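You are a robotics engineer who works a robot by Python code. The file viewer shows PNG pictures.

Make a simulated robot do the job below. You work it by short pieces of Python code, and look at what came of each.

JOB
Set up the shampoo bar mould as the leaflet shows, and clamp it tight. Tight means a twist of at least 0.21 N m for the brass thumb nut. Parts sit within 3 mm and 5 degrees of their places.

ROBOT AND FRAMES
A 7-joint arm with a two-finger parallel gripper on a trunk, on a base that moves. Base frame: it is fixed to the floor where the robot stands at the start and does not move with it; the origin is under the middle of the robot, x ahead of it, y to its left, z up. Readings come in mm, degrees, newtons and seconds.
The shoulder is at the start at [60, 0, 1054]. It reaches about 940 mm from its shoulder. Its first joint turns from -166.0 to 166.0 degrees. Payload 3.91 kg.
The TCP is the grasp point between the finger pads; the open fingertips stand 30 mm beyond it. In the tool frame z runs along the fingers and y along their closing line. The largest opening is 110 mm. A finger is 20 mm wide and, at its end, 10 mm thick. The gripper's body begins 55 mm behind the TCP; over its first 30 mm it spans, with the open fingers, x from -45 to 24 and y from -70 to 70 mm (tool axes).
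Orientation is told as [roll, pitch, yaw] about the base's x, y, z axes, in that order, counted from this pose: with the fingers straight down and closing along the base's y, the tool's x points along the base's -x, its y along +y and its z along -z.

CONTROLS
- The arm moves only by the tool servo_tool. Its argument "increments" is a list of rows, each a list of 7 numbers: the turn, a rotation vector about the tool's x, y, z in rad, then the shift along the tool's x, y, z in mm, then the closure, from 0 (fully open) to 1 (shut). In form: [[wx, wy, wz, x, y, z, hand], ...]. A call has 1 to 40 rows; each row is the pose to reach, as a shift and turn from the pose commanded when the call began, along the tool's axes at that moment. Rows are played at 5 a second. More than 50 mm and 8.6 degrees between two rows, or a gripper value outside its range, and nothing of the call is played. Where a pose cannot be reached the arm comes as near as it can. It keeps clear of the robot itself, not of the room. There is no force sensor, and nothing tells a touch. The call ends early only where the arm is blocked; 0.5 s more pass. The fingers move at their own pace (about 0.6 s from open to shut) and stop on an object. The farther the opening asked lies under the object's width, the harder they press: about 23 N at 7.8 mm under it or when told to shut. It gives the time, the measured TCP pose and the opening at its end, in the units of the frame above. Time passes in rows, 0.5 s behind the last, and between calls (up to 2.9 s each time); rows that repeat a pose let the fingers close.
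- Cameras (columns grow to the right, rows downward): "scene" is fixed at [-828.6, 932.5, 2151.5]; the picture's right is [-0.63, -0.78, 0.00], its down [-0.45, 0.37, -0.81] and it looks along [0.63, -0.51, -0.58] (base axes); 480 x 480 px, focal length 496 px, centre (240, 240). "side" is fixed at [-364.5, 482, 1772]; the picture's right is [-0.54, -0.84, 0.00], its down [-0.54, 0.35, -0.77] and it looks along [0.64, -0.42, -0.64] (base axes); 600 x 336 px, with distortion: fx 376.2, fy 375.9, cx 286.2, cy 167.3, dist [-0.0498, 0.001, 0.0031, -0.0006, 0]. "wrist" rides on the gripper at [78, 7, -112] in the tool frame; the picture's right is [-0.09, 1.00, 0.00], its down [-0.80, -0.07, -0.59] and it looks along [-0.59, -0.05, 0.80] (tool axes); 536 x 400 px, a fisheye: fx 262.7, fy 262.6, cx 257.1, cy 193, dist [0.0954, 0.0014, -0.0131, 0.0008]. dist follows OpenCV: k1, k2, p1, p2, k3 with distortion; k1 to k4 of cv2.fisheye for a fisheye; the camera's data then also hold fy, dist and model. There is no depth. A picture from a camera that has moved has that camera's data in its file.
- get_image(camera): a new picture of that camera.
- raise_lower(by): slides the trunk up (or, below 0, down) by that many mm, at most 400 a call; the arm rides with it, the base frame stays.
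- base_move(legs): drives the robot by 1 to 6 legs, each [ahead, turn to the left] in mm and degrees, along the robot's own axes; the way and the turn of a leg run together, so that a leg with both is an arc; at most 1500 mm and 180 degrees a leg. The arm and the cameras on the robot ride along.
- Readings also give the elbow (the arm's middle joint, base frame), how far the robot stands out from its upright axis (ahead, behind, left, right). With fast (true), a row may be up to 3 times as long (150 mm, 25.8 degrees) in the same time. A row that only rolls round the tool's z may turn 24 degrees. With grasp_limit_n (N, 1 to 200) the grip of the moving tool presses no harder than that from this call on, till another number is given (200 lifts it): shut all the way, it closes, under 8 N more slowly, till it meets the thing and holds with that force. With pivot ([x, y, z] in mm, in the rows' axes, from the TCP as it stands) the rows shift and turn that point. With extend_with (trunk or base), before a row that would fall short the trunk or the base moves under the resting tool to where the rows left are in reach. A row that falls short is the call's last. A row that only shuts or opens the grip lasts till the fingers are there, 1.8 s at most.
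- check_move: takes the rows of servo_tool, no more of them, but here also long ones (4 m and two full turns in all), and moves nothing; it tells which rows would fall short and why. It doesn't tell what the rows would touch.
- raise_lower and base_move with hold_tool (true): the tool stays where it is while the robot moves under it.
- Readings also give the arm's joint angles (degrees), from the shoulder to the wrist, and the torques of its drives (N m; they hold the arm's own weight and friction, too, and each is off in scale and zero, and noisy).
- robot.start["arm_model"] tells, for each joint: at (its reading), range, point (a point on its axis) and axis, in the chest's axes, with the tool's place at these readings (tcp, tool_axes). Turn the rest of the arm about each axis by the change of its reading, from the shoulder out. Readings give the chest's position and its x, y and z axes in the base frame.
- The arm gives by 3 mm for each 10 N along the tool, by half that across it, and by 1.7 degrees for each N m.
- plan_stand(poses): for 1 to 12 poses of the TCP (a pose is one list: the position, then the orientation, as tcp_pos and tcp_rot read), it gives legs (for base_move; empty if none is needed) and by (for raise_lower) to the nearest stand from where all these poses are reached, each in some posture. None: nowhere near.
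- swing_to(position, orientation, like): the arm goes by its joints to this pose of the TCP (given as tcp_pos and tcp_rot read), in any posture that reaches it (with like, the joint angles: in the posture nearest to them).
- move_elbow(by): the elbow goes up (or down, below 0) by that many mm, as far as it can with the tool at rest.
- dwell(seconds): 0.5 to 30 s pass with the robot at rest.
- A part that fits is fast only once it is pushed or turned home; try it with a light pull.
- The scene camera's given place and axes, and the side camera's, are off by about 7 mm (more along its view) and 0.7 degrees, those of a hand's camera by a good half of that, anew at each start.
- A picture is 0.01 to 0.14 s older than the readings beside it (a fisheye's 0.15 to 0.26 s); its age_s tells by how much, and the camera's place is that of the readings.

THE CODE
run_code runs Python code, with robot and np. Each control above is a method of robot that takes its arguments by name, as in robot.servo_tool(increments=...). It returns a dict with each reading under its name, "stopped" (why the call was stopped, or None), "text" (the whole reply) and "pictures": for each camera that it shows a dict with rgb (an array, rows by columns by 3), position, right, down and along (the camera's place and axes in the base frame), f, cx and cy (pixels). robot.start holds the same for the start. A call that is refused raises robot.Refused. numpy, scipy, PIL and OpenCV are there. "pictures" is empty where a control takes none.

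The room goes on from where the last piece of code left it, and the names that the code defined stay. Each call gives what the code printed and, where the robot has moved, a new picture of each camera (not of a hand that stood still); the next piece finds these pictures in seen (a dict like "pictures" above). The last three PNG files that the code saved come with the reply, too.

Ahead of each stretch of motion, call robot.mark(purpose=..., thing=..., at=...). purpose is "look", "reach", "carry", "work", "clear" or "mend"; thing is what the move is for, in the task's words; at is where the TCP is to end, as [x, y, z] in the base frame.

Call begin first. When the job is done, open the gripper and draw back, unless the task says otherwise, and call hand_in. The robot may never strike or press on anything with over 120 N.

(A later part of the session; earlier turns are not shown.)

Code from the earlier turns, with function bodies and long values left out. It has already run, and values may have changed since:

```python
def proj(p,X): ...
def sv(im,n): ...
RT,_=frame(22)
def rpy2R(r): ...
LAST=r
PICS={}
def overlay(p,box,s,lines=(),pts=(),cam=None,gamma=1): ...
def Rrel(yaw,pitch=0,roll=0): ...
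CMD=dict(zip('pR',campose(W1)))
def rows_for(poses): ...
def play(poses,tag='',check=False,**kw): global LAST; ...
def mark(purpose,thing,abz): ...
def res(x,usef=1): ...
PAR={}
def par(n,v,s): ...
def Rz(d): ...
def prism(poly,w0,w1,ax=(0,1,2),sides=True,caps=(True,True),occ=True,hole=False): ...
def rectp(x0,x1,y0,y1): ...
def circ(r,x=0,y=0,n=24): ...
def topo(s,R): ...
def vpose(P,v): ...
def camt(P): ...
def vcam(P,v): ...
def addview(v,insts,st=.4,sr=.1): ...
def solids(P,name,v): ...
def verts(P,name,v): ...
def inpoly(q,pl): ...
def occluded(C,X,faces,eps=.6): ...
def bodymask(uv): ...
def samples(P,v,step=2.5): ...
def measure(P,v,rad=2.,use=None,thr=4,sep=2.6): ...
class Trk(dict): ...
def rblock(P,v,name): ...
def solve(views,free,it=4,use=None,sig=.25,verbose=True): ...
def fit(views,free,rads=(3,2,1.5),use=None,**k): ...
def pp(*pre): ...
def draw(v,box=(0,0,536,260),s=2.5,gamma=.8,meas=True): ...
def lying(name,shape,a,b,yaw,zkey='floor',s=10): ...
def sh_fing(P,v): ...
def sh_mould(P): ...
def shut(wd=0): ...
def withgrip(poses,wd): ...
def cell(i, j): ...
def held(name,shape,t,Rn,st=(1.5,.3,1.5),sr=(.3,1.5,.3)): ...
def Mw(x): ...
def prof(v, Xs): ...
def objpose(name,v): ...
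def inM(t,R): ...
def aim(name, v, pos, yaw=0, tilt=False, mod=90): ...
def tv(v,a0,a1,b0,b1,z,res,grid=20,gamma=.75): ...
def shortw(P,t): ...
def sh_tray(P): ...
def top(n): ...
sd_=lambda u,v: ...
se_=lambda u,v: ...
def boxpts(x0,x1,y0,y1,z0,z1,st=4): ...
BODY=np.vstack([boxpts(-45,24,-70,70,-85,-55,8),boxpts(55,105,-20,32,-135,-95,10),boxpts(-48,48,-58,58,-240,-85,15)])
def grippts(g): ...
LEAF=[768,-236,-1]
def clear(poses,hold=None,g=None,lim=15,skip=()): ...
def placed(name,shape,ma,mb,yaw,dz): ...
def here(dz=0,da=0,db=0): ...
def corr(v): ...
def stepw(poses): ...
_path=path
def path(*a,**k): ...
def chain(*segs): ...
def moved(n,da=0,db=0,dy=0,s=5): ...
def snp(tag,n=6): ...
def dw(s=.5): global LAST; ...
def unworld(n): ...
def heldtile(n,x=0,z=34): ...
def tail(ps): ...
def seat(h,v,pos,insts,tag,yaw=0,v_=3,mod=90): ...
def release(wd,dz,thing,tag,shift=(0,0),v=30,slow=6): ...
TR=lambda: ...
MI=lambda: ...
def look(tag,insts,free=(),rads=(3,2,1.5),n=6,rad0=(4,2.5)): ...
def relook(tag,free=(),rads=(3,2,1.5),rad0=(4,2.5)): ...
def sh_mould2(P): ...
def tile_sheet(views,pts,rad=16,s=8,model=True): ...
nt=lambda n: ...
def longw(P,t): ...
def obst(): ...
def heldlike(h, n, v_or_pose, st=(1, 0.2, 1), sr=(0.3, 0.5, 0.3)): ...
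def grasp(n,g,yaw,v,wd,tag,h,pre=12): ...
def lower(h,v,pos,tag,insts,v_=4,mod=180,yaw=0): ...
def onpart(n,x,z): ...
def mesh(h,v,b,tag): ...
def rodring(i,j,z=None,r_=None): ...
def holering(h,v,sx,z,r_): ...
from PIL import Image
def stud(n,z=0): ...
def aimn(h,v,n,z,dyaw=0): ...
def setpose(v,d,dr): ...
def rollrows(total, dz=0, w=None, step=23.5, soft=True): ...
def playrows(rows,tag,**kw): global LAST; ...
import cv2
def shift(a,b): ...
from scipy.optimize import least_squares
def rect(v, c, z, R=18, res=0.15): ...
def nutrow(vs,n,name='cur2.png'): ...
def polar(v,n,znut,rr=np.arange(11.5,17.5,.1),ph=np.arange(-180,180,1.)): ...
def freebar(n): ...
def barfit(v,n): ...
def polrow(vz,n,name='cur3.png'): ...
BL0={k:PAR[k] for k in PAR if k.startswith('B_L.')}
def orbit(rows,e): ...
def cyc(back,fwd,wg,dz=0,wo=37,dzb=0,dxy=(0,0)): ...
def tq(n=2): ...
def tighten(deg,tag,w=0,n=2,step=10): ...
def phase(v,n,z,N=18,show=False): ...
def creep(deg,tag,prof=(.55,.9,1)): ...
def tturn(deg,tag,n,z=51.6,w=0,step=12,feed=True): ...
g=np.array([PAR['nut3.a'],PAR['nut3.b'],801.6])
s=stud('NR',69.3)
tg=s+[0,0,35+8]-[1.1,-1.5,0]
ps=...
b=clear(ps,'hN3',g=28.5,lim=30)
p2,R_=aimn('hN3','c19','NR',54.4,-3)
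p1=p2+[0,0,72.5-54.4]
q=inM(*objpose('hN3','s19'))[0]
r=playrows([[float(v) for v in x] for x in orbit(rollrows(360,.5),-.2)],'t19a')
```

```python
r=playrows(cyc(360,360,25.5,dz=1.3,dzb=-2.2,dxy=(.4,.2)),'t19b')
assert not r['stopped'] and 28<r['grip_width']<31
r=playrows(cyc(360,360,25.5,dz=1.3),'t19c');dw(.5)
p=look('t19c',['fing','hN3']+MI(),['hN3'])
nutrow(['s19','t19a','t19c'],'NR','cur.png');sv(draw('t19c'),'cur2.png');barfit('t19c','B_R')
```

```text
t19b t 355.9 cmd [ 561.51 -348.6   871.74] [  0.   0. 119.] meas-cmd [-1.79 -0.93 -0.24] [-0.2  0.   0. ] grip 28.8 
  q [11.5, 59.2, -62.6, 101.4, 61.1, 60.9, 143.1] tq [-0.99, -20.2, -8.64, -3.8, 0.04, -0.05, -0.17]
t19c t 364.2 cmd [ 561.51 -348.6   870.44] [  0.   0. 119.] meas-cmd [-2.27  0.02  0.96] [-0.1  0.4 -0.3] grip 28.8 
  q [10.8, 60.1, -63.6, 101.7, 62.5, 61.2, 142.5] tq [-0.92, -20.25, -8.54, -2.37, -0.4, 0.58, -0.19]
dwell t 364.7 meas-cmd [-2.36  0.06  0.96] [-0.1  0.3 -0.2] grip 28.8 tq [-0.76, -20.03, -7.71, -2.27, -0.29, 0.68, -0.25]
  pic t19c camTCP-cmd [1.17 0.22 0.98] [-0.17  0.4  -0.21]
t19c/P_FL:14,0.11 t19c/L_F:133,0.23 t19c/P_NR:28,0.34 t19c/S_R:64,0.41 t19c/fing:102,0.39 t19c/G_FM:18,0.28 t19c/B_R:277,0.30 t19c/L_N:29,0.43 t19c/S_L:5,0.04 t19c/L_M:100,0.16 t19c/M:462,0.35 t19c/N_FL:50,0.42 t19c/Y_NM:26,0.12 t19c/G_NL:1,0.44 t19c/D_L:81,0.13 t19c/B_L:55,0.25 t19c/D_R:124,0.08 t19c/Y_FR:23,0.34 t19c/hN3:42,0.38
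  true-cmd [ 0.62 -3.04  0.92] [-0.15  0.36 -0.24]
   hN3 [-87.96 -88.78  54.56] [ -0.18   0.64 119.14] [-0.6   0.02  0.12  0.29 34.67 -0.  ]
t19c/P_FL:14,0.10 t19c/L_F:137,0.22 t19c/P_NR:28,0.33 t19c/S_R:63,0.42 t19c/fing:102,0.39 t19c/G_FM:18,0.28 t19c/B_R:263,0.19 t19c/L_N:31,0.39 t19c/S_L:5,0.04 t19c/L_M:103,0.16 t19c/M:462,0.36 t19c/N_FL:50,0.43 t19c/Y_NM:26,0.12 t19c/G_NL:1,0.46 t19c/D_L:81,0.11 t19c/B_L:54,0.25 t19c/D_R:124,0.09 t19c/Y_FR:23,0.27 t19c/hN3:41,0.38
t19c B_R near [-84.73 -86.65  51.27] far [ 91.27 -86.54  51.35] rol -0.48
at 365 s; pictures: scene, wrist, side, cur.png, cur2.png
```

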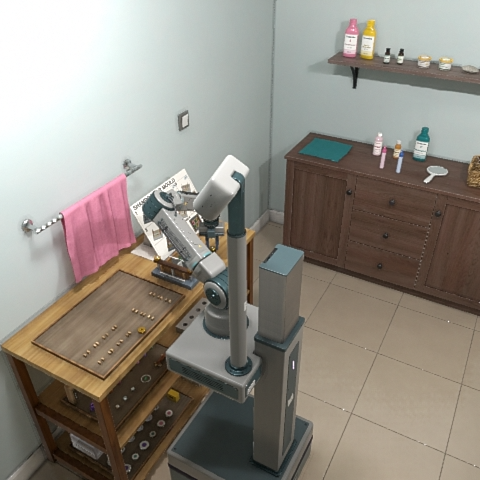

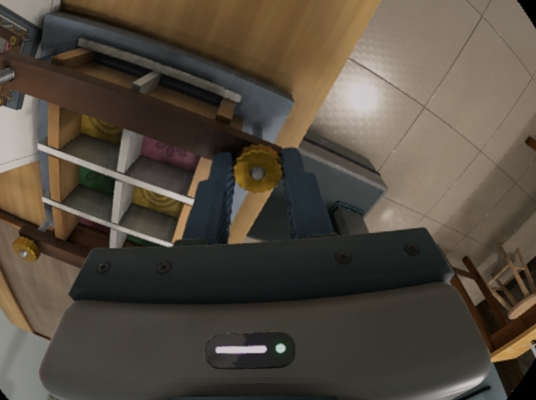

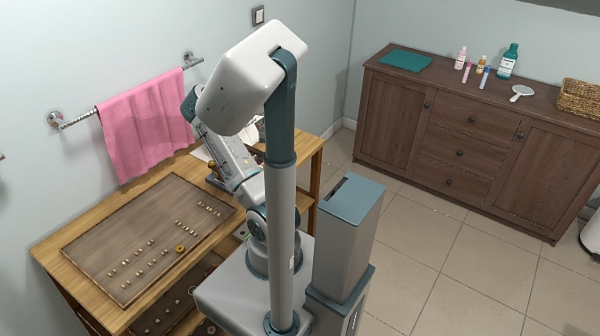

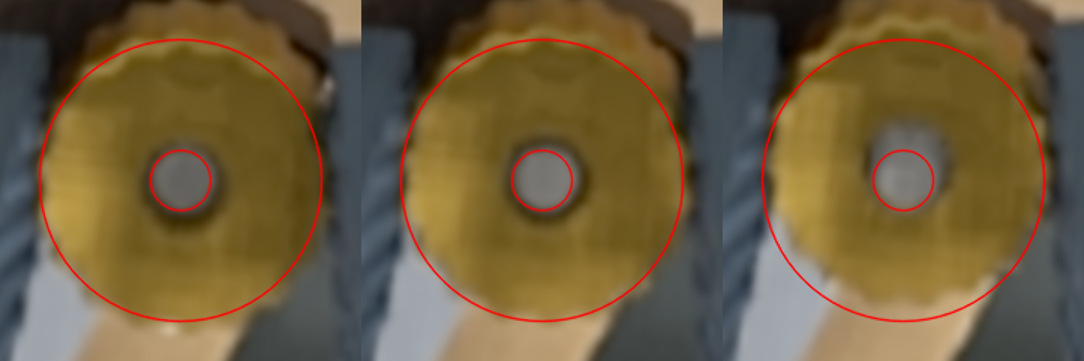

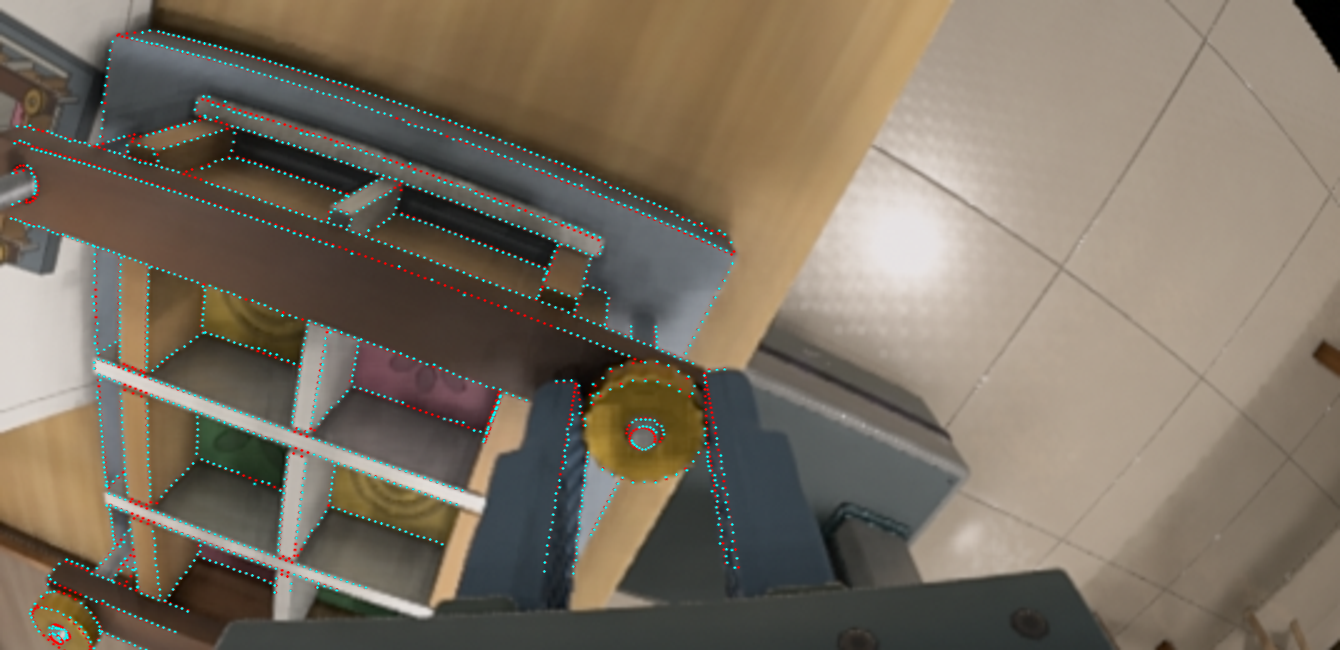

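```python
r=playrows(cyc(350,220,25.5,dz=.8,dxy=(-.3,0)),'t19d');dw(.5)
p=look('t19d',['fing','hN3']+MI(),['hN3'])
nutrow(['t19c','t19d'],'NR','cur.png');sv(draw('t19d'),'cur2.png');barfit('t19d','B_R')
```

```text
t19d t 371.7 cmd [ 561.37 -348.34  869.64] [   0.    0. -111.] meas-cmd [-2.63 -0.15  1.26] [ 0.  -0.1 -0.3] grip 29.3 
  q [23.9, 46.9, -40.5, 101.5, 40.3, 47.0, 26.7] tq [-0.77, -20.67, -5.94, -5.23, 0.16, -0.11, -0.21]
dwell t 372.2 meas-cmd [-2.63 -0.15  1.26] [ 0.1 -0.1 -0.1] grip 29.3 tq [-1.12, -21.18, -5.63, -4.89, 0.16, -0.09, -0.35]
  pic t19d camTCP-cmd [-0.87  0.12  0.64] [-0.03 -0.1  -0.1 ]
t19d/P_NR:62,0.44 t19d/S_R:16,0.24 t19d/L_N:93,0.50 t19d/fing:102,0.41 t19d/L_F:42,0.20 t19d/L_M:60,0.13 t19d/M:172,0.21 t19d/B_R:319,0.22 t19d/D_R:127,0.12 t19d/Y_FR:39,0.18 t19d/Y_NM:35,0.55 t19d/hN3:42,0.41
  true-cmd [ 0.5  -1.74  0.69] [ 0.03  0.04 -0.18]
   hN3 [-87.91 -87.32  52.8 ] [   0.04    0.25 -110.8 ] [ 0.22 -0.    0.    0.22 35.41 -0.  ]
t19d/P_NR:62,0.42 t19d/S_R:16,0.24 t19d/L_N:93,0.45 t19d/fing:103,0.40 t19d/L_F:42,0.08 t19d/L_M:60,0.12 t19d/M:169,0.20 t19d/B_R:322,0.20 t19d/D_R:127,0.12 t19d/Y_FR:39,0.24 t19d/Y_NM:36,0.59 t19d/hN3:41,0.38
t19d B_R near [-86.97 -87.11  51.46] far [ 89.02 -87.19  53.  ] rol 0.01
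at 372 s; pictures: scene, wrist, side, cur.png, cur2.png
```

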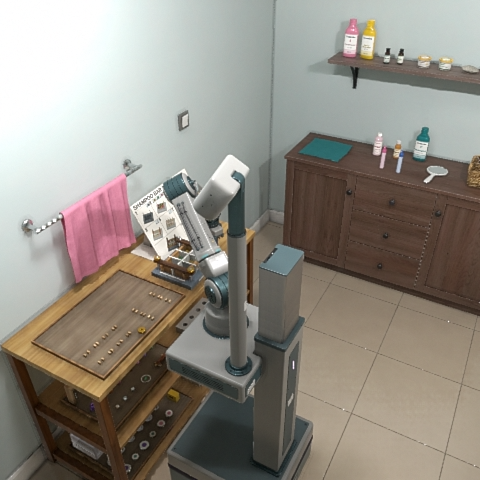

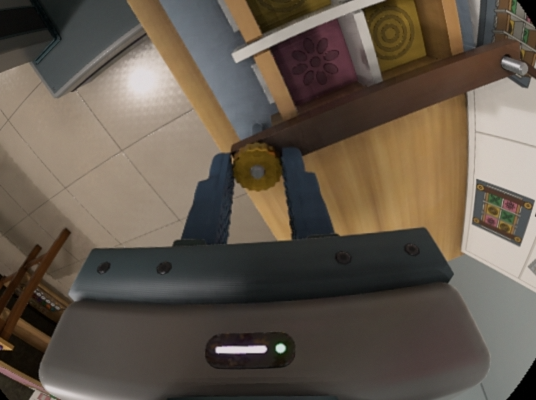

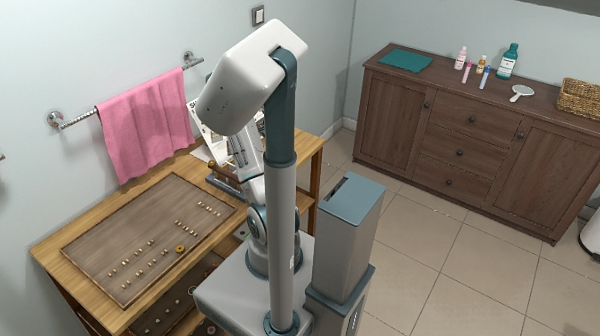

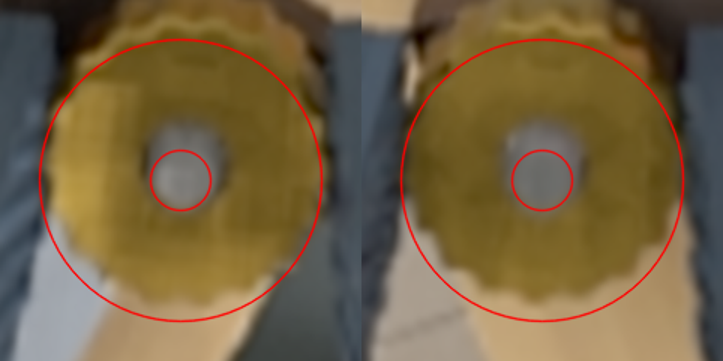

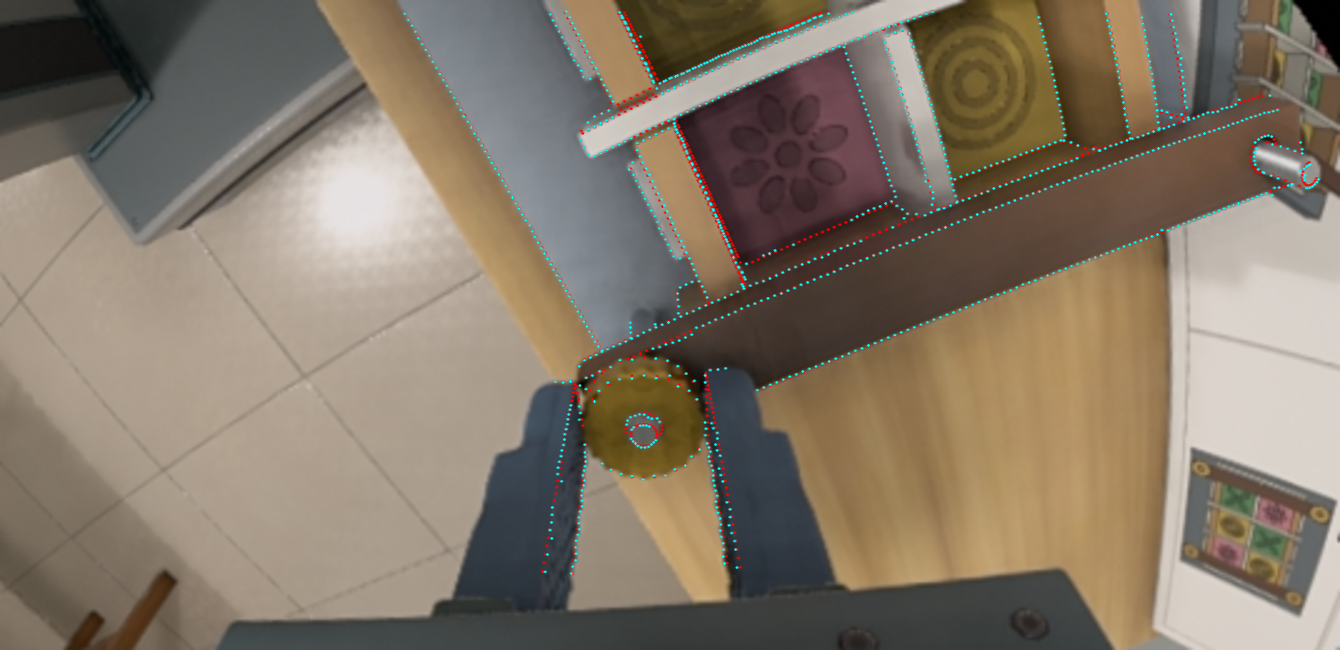

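```python
placed('N_NR','nut',-PAR['m.ra'],-PAR['m.rb'],0,52.4)
r=release(44,26,'thumb nut','r19',slow=8)
g=np.array([PAR['nut4.a'],PAR['nut4.b'],801.6]);mark('reach','thumb nut',g)
ps=tail(stepw(_path([(here(14,6,40),-100,44,30),((580,-130,910),-62,44,44),(g+[2,-45,58],-10,44,44),(g+[0,0,24],0,44,25)],wv=8.2)))
b=clear(ps,g=44,lim=30);assert min(v[0] for v in b.values())>10
r=play(ps,'h20')
p=look('h20',['fing']+TR(),['nut4'])
print(corr('h20'),PAR['nut4.a'],PAR['nut4.b'])
sv(draw('h20'),'cur.png')
old=dict(CMD);CMD['p'],CMD['R'],CMD['w']=RT@(stud('FR',69.3)+[0,0,17]),Rrel(130),37
clear([(CMD['p'],Rrel(y),37) for y in range(130,-236,-10)],g=37,lim=80,skip=('B_R','L_N','S_R','M','L_M','L_F','D_R','Y_FR','G_FM'));CMD.update(old)
```

```text
r19 t 373.6 cmd [ 561.37 -348.34  895.64] [   0.    0. -111.] meas-cmd [0.33 0.49 0.66] [ 0.2 -0.1 -0.1] grip 44.2 
  q [22.7, 44.5, -42.2, 101.1, 38.1, 49.5, 28.2] tq [-0.76, -19.29, -5.48, -4.97, -0.02, 0.22, -0.24]
clearance (17 rows): hand-nut4 17.5@17; hand-N_NR 22.8@1; hand-rim 24.5@17; hand-rod 25.0@1; hand-floor 29.7@17
h20 t 377.4 cmd [574.37 156.9  825.6 ] [ 0.  0. -0.] meas-cmd [-1.34 -0.47  0.5 ] [ 0.   0.1 -0.1] grip 44.2 
  q [-23.7, 30.2, -9.1, 137.3, 19.3, 13.7, -3.2] tq [-0.38, -14.87, -1.24, -2.1, 0.1, 0.14, -0.3]
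  pic h20 camTCP-cmd [-0.14 -1.01  1.71] [-0.18  0.11 -0.06]
h20/T:711,0.20 h20/fing:96,0.26 h20/nut4:64,0.25
  true-cmd [-0.83 -0.85  0.34] [-0.2   0.   -0.16]
   nut4 [-78.8  419.34 -16.19] [0.   0.   0.38] [574.44 156.73   0.  ]
(array([-0.83, -0.85,  0.34]), np.float64(-0.15641952518856783)) 574.4409742592455 156.7269307436408
clearance (37 rows): hand-rod 14.7@3; hand-leaflet 31.0@31; hand-fence 51.6@2; hand-base 56.3@1; hand-P_NR 78.2@4
at 377 s; pictures: scene, wrist, side, cur.png
```

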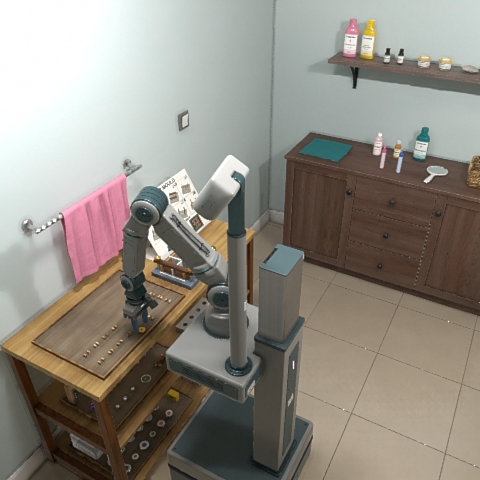

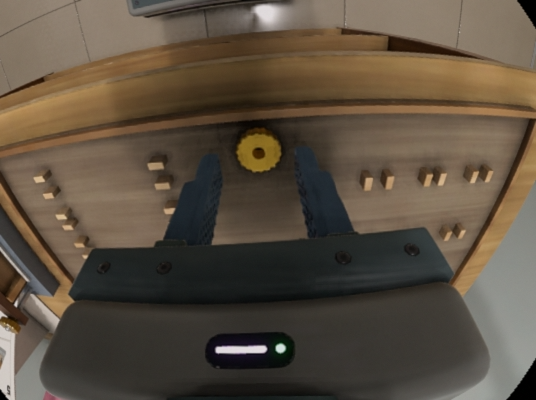

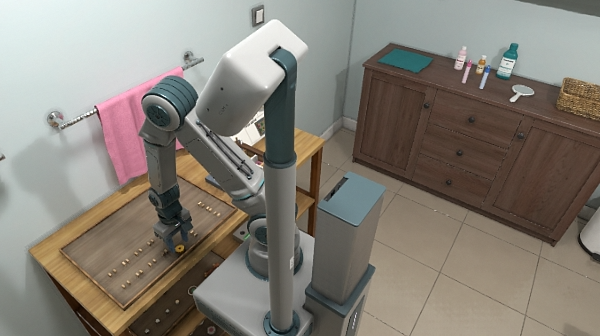

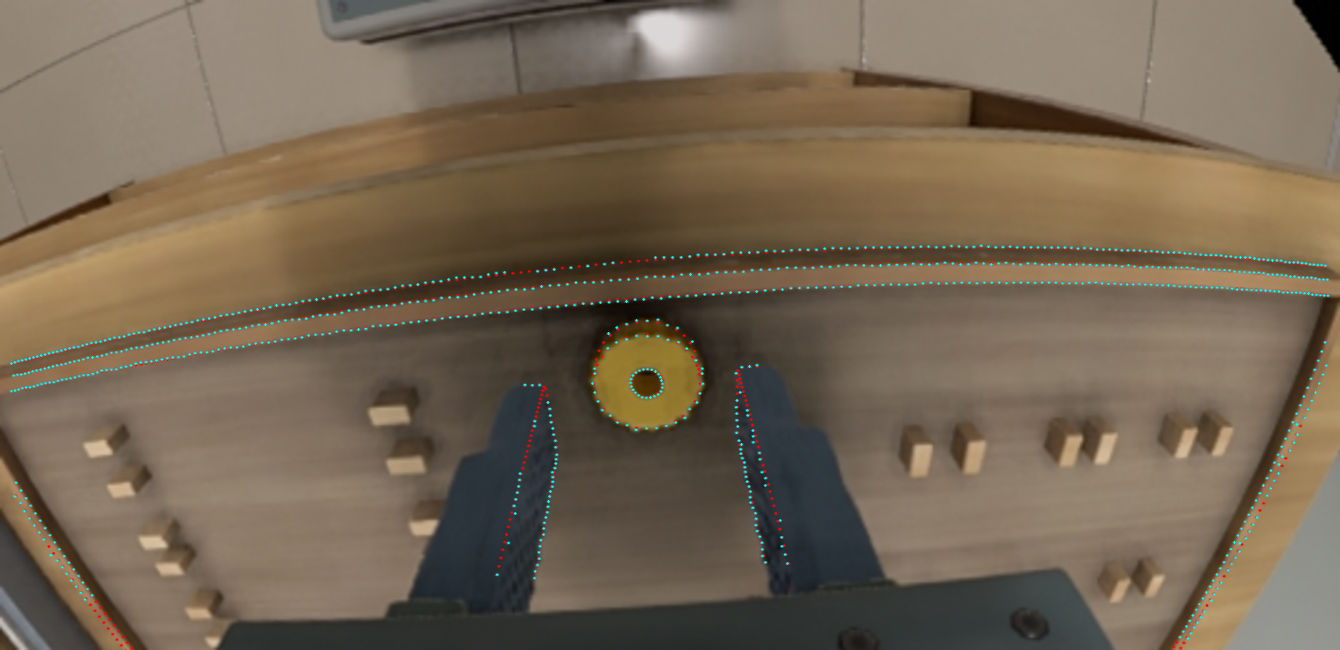

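```python
print(LEAF);print(np.array(BODY).min(0),np.array(BODY).max(0))
O=[o for o in obst() if o[0]=='leaflet'];print(O)
nm,t,Ro,lo,hi,cyl=O[0]
C=[t+Ro@np.array([x,y,z]) for x in(lo[0],hi[0]) for y in(lo[1],hi[1]) for z in(lo[2],hi[2])];print(np.round(C))
L=[[C[0],C[1],C[3],C[2],C[0]]]
for v,n in(('t17d','cur.png'),('t19d','cur2.png'),('t17j','cur3.png')):
    sv(overlay(PICS[v],(0,0,536,400),2,L,cam=vcam(PAR,v)),n)
```

```text
[768, -236, -1]
[ -48.  -70. -240.] [105.  70. -55.]
[('leaflet', array([ 768., -236.,  760.]), array([[ 0.87,  0.02,  0.5 ],
       [-0.02,  1.  , -0.01],
       [-0.5 ,  0.  ,  0.87]]), array([   0, -425,    0]), array([ 20,   0, 300]), False)]
[[ 761. -661.  760.]
 [ 911. -664. 1020.]
 [ 768. -236.  760.]
 [ 918. -239. 1020.]
 [ 778. -661.  750.]
 [ 928. -664. 1010.]
 [ 785. -236.  750.]
 [ 935. -239. 1010.]]
at 377 s; pictures: cur.png, cur2.png, cur3.png
```

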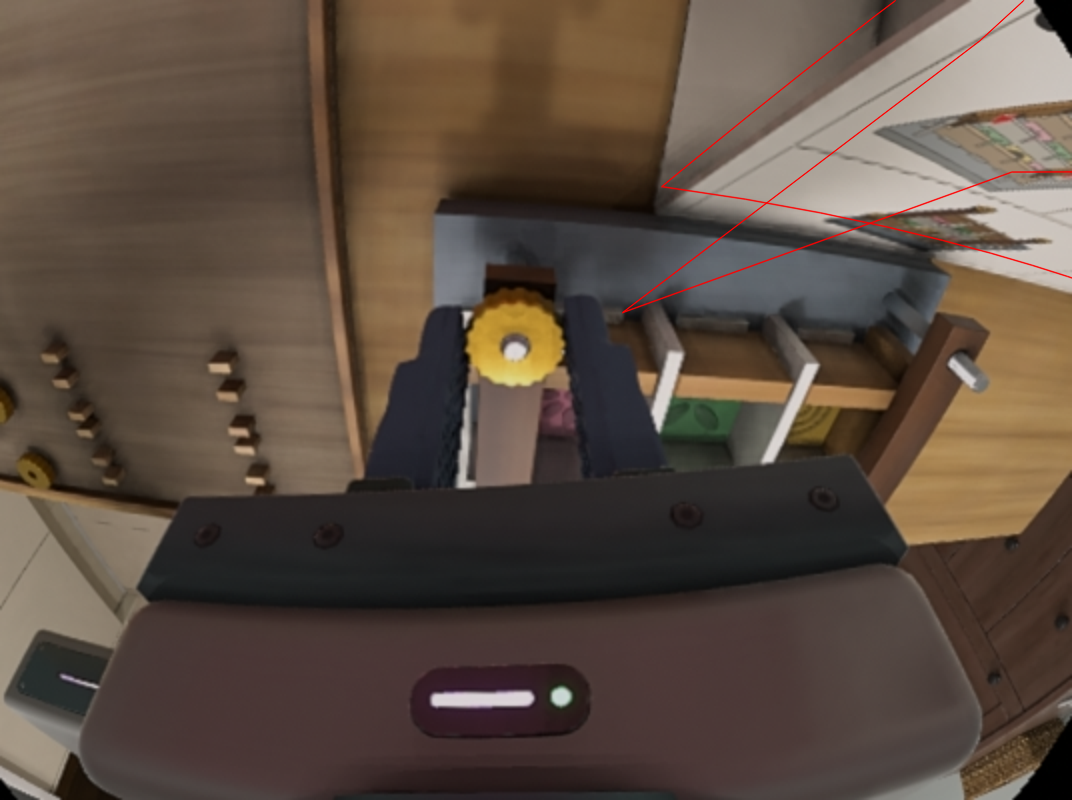

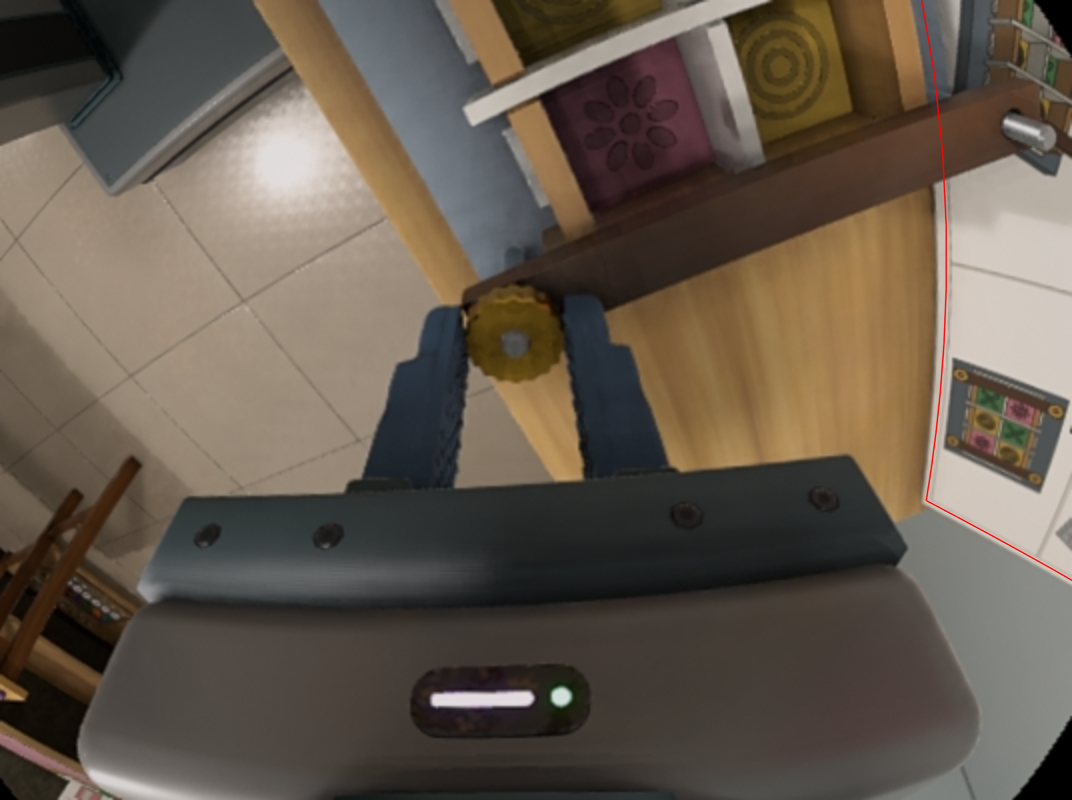

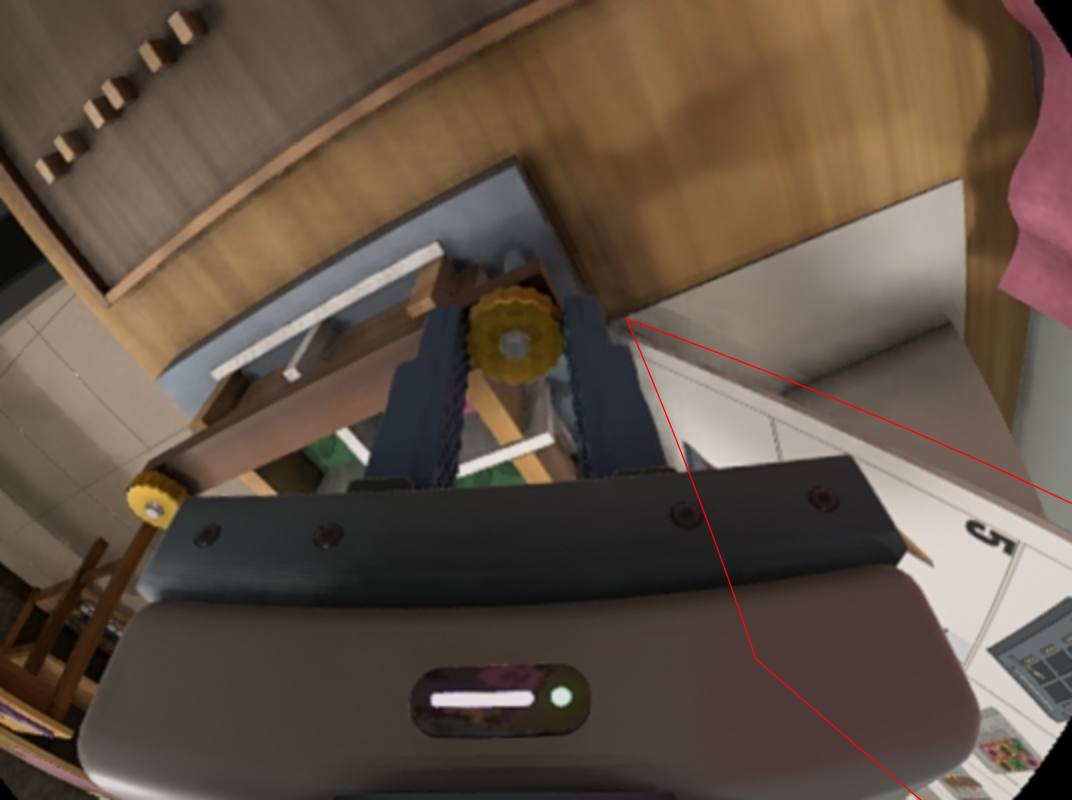

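```python
def gridim(v,box,s,step=10,gamma=.8):
    im=overlay(PICS[v],box,s,cam=vcam(PAR,v),gamma=gamma).copy()
    for x in range((box[0]//step+1)*step,box[2],step):
        X=int((x-box[0]+.5)*s);im[::4,X]=(0,255,255);cv2.putText(im,str(x),(X+2,12),cv2.FONT_HERSHEY_PLAIN,.9,(255,0,0))
    for y in range((box[1]//step+1)*step,box[3],step):
        Y=int((y-box[1]+.5)*s);im[Y,::4]=(0,255,255);cv2.putText(im,str(y),(2,Y-2),cv2.FONT_HERSHEY_PLAIN,.9,(255,0,0))
    return im
sv(gridim('t17d',(310,0,536,150),5,20),'cur.png');sv(gridim('t17j',(290,140,536,370),4.5,20),'cur2.png');sv(gridim('t17e',(180,0,400,110),5,20),'cur3.png')
```

```text
at 377 s; pictures: cur.png, cur2.png, cur3.png
```

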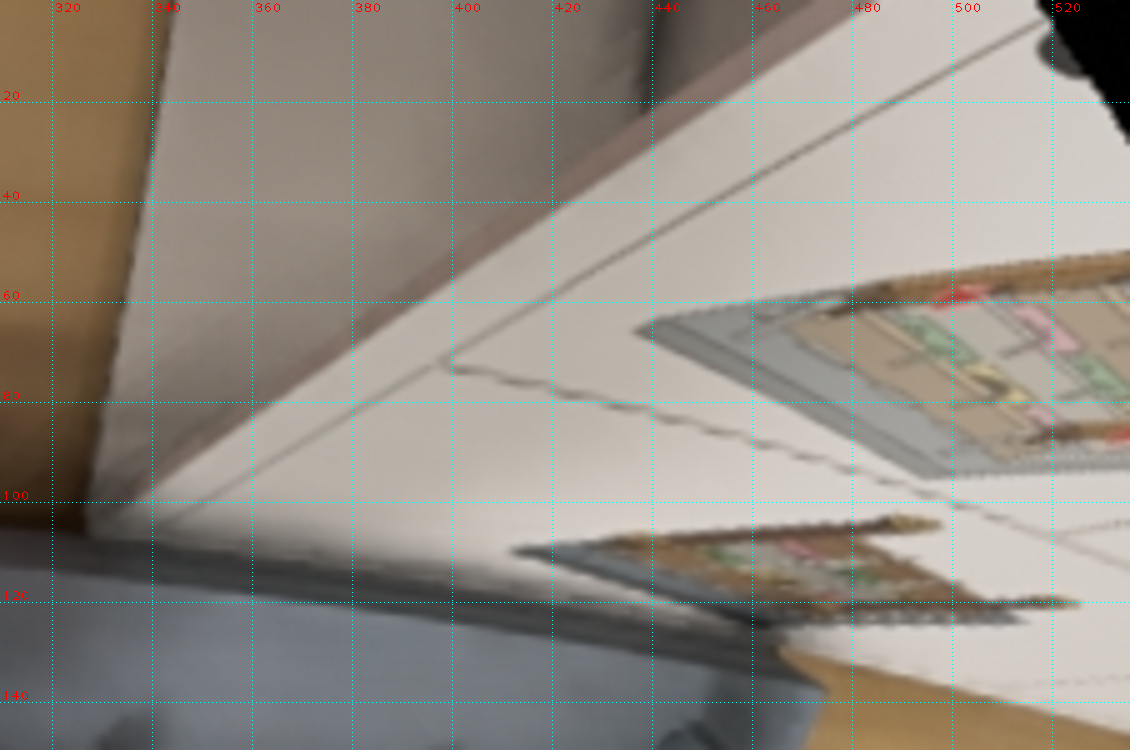

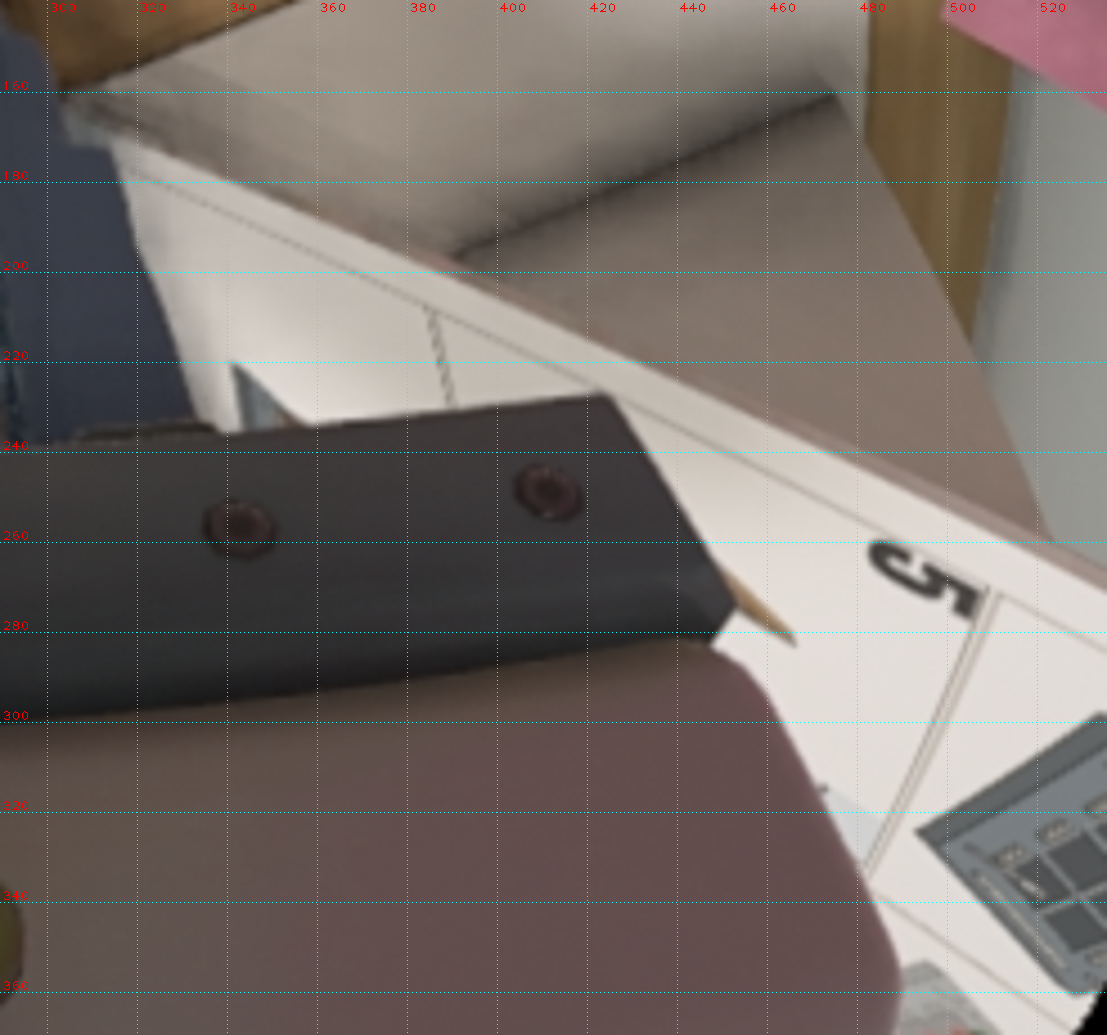

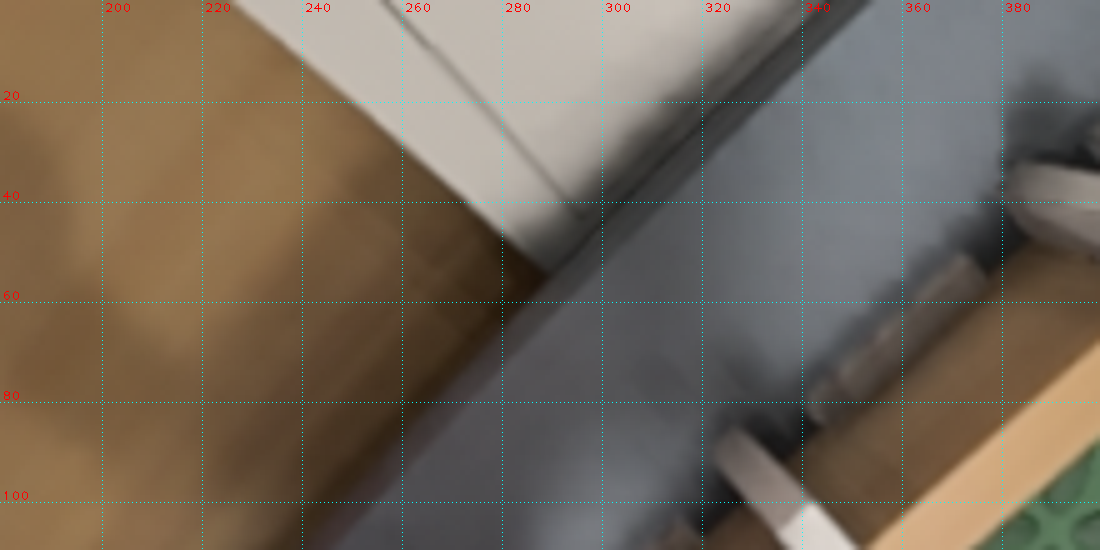

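```python
E={'t17d':[(340,98),(380,69.5),(420,41.8),(460,14.5),(480,2)],'t17j':[(320,171),(380,196),(440,224.5),(500,252.5),(530,268.5)],'t17e':[(228,.5),(260,28.3),(285,50.5)]}
def line(x): return np.array([x[0],x[1],760.]),np.array([np.sin(np.radians(x[2])),np.sin(np.radians(x[3])),np.cos(np.radians(x[2]))])
def res(x):
    p0,d=line(x);out=[]
    for v,pts in E.items():
        uv=proj(vcam(PAR,v),p0+np.linspace(-30,330,700)[:,None]*d)
        for q in pts:
            k=int(np.clip(np.argmin(np.linalg.norm(uv-q,axis=1)),0,len(uv)-2));t_=uv[k+1]-uv[k];t_/=np.linalg.norm(t_);out.append((q-uv[k])@[-t_[1],t_[0]])
    return np.array(out)
so=least_squares(res,[760,-236,30,0],diff_step=None,x_scale=1);print(so.x,np.round(so.fun,1))
J=so.jac;print(np.sqrt(np.diag(np.linalg.inv(J.T@J)))*.7)
# grid corner seen in two views
def res2(X): return np.r_[proj(vcam(PAR,'t17d'),X[None])[0]-(397.5,72),proj(vcam(PAR,'t17j'),X[None])[0]-(384.7,207.5)]
s2=least_squares(res2,[810,-245,850.]);print(s2.x,s2.fun)
p0,d=line(so.x);print('plane a at z',[(z,round(p0[0]+(z-760)*d[0]/d[2],1)) for z in(760,s2.x[2],925,950,981,1020)])
print(np.unique(np.round(BODY[BODY[:,0]>50]),axis=0).min(0),np.unique(np.round(BODY[BODY[:,0]>50]),axis=0).max(0))
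```

```text
[ 755.4  -234.44   29.73   -0.12] [ 0.9  0.2 -0.4 -1.4 -1.2  0.  -0.2  1.4  0.9  1.7  0.7 -0.3 -0.3]
[0.7  0.53 0.32 0.35]
[ 804.07 -245.19  844.4 ] [ 0.08  0.16  0.11 -0.21]
plane a at z [(760, np.float64(755.4)), (np.float64(844.397471784719), np.float64(803.6)), (925, np.float64(849.6)), (950, np.float64(863.9)), (981, np.float64(881.6)), (1020, np.float64(903.9))]
[  55.  -20. -135.] [105.  32. -95.]
at 377 s; pictures: none, as the robot has not moved
```

```python
LEAF[0]=755
ims=[robot.get_image(camera='side')['pictures']['side'] for i in range(4)]
sp=dict(ims[0]);sp['rgb']=np.mean([i['rgb'] for i in ims],0).astype(np.uint8)
tcp=np.array(LAST['tcp_pos']);Rt=rpy2R(LAST['tcp_rot'])
def sproj(X):
    Rc=np.array([sp['right'],sp['down'],sp['along']]);x=(np.atleast_2d(X)-sp['position'])@Rc.T
    uv,_=cv2.projectPoints(x,np.zeros(3),np.zeros(3),np.array([[sp['f'],0,sp['cx']],[0,sp['fy'],sp['cy']],[0,0,1.]]),np.array(sp['dist'],float));return uv[:,0]
c=sproj(tcp+Rt@[20,0,-80])[0].astype(int);box=(c[0]-45,c[1]-45,c[0]+45,c[1]+45);S_=10
im=np.array(Image.fromarray(sp['rgb']).crop(box).resize((900,900),Image.BICUBIC))
def bx(lo,hi,col):
    import itertools
    V=np.array(list(itertools.product(*zip(lo,hi))),float);uv=(sproj(tcp+V@Rt.T)-box[:2]+.5)*S_
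    for i in range(8):
        for j in range(i):
            if (V[i]!=V[j]).sum()==1: cv2.line(im,tuple(uv[i].astype(int)),tuple(uv[j].astype(int)),col,1,cv2.LINE_AA)
bx((55,-20,-135),(105,32,-95),(255,0,0));bx((-45,-70,-85),(24,70,-55),(0,255,0));bx((-10,22,0),(10,32,30),(0,255,255));bx((-10,-32,0),(10,-22,30),(0,255,255))
sv(im,'cur.png')
old=dict(CMD);CMD['p'],CMD['R'],CMD['w']=RT@(stud('FR',69.3)+[0,0,17]),Rrel(130),37
clear([(CMD['p'],Rrel(y),37) for y in range(130,-236,-10)],g=37,lim=60,skip=('B_R','L_N','S_R','M','L_M','L_F','D_R','Y_FR','G_FM'));CMD.update(old)
```

```text
clearance (37 rows): hand-rod 14.7@3; hand-leaflet 19.8@31; hand-fence 51.6@2; hand-base 56.3@1
at 377 s; pictures: cur.png
```

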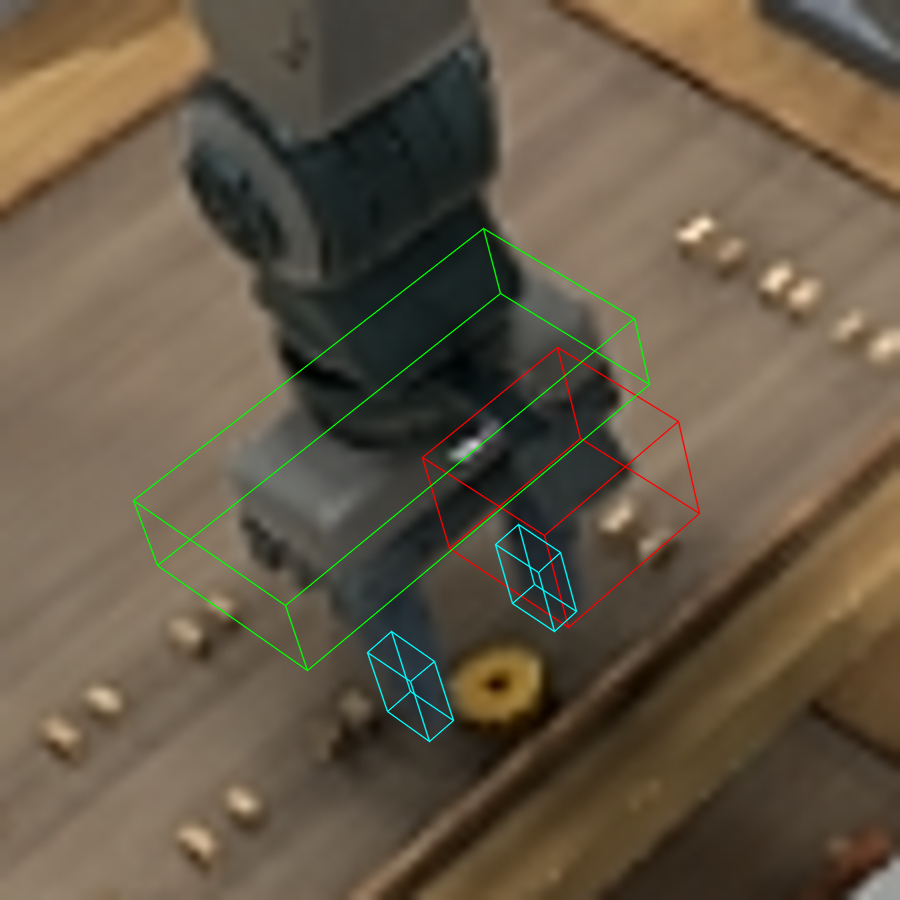

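```python
r=grasp('nut4',(PAR['nut4.a'],PAR['nut4.b'],801.8),0,'h20',44,'g20','hN4')
assert 28<r['grip_width']<30.5
s=stud('FR',69.3);tg=s+[0,0,35+8]-[.9,-2,0]
ps=tail(stepw(_path([(here(28,1,-4),5,None,25),((605,30,905),36,None,42),((668,-175,925),80,None,42),(tg+[-12,22,14],117,None,42),(tg,125,None,20)],wv=8.2)))
b=clear(ps,'hN4',g=28.5,lim=60)
print(robot.check_move(increments=rows_for(ps))['text'])
assert min(v[0] for v in b.values())>8
mark('carry','thumb nut',s+[0,0,22])
r=play(ps,'c20');print([l for l in r['text'].split('\n') if 'allow' in l])
p=look('c20',['fing','hN4']+MI(),['hN4'])
sv(draw('c20'),'cur.png');sv(draw('c20',(190,90,330,230),6,.75),'cur2.png')
```

```text
clearance (4 rows): hand-floor 5.5@3; hand-nut4 7.1@2; hand-rim 12.0@3
g20 t 379.1 cmd [575.27 157.57 801.46] [0.   0.   0.16] meas-cmd [-1.44  0.04 -0.86] [-0.1   0.   -0.06] grip 28.1 
  q [-21.3, 34.5, -6.1, 136.6, 20.3, 9.8, -4.3] tq [-1.05, -16.12, -1.35, -1.85, 0.01, 0.05, -0.28]
hN4 [ 0.    0.   35.87] 1.583152687168447e-05
clearance (19 rows): part-rim 11.8@1; part-rod 12.4@19; hand-rim 14.9@1; hand-rod 16.5@19; part-floor 16.5@1; hand-floor 17.1@1; part-B_R 29.7@19; hand-B_R 30.3@19; part-L_F 41.6@19; part-S_R 41.7@19; hand-L_F 42.1@19; hand-S_R 42.3@19; hand-leaflet 44.0@19; part-leaflet 48.7@19; hand-N_FL 51.3@13; part-N_FL 54.7@13; part-D_R 55.0@17; hand-D_R 57.2@16; part-B_L 57.2@13; hand-B_L 58.2@11
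every row is in reach
c20 t 383.2 cmd [ 736.97 -349.24  894.42] [  0.   0. 125.] meas-cmd [-0.5   0.46  0.08] [ 0.2  0.2 -0. ] grip 28.1 
  q [48.0, 53.4, 14.4, 69.5, -13.8, 58.6, -157.4] tq [-0.29, -26.35, 1.47, -6.11, -0.04, -0.05, -0.18]
["joints allow a turn about the tool's z of: [360.0, -30.0]"]
  pic c20 camTCP-cmd [0.68 0.85 1.26] [ 0.25  0.23 -0.08]
c20/P_NR:7,0.17 c20/S_R:33,0.35 c20/L_N:23,0.16 c20/fing:101,0.41 c20/L_F:49,0.11 c20/L_M:15,0.22 c20/G_FM:8,0.58 c20/hN4:52,0.23 c20/M:241,0.26 c20/B_R:194,0.19 c20/D_R:31,0.16 c20/Y_FR:3,0.38
  true-cmd [ 0.87 -1.49  0.22] [ 0.06  0.08 -0.27]
   hN4 [ 88.08 -87.2   77.87] [  0.08   0.31 125.11] [ 0.17 -0.02 -0.05  0.23 34.65 -0.  ]
at 383 s; pictures: scene, wrist, side, cur.png, cur2.png
```

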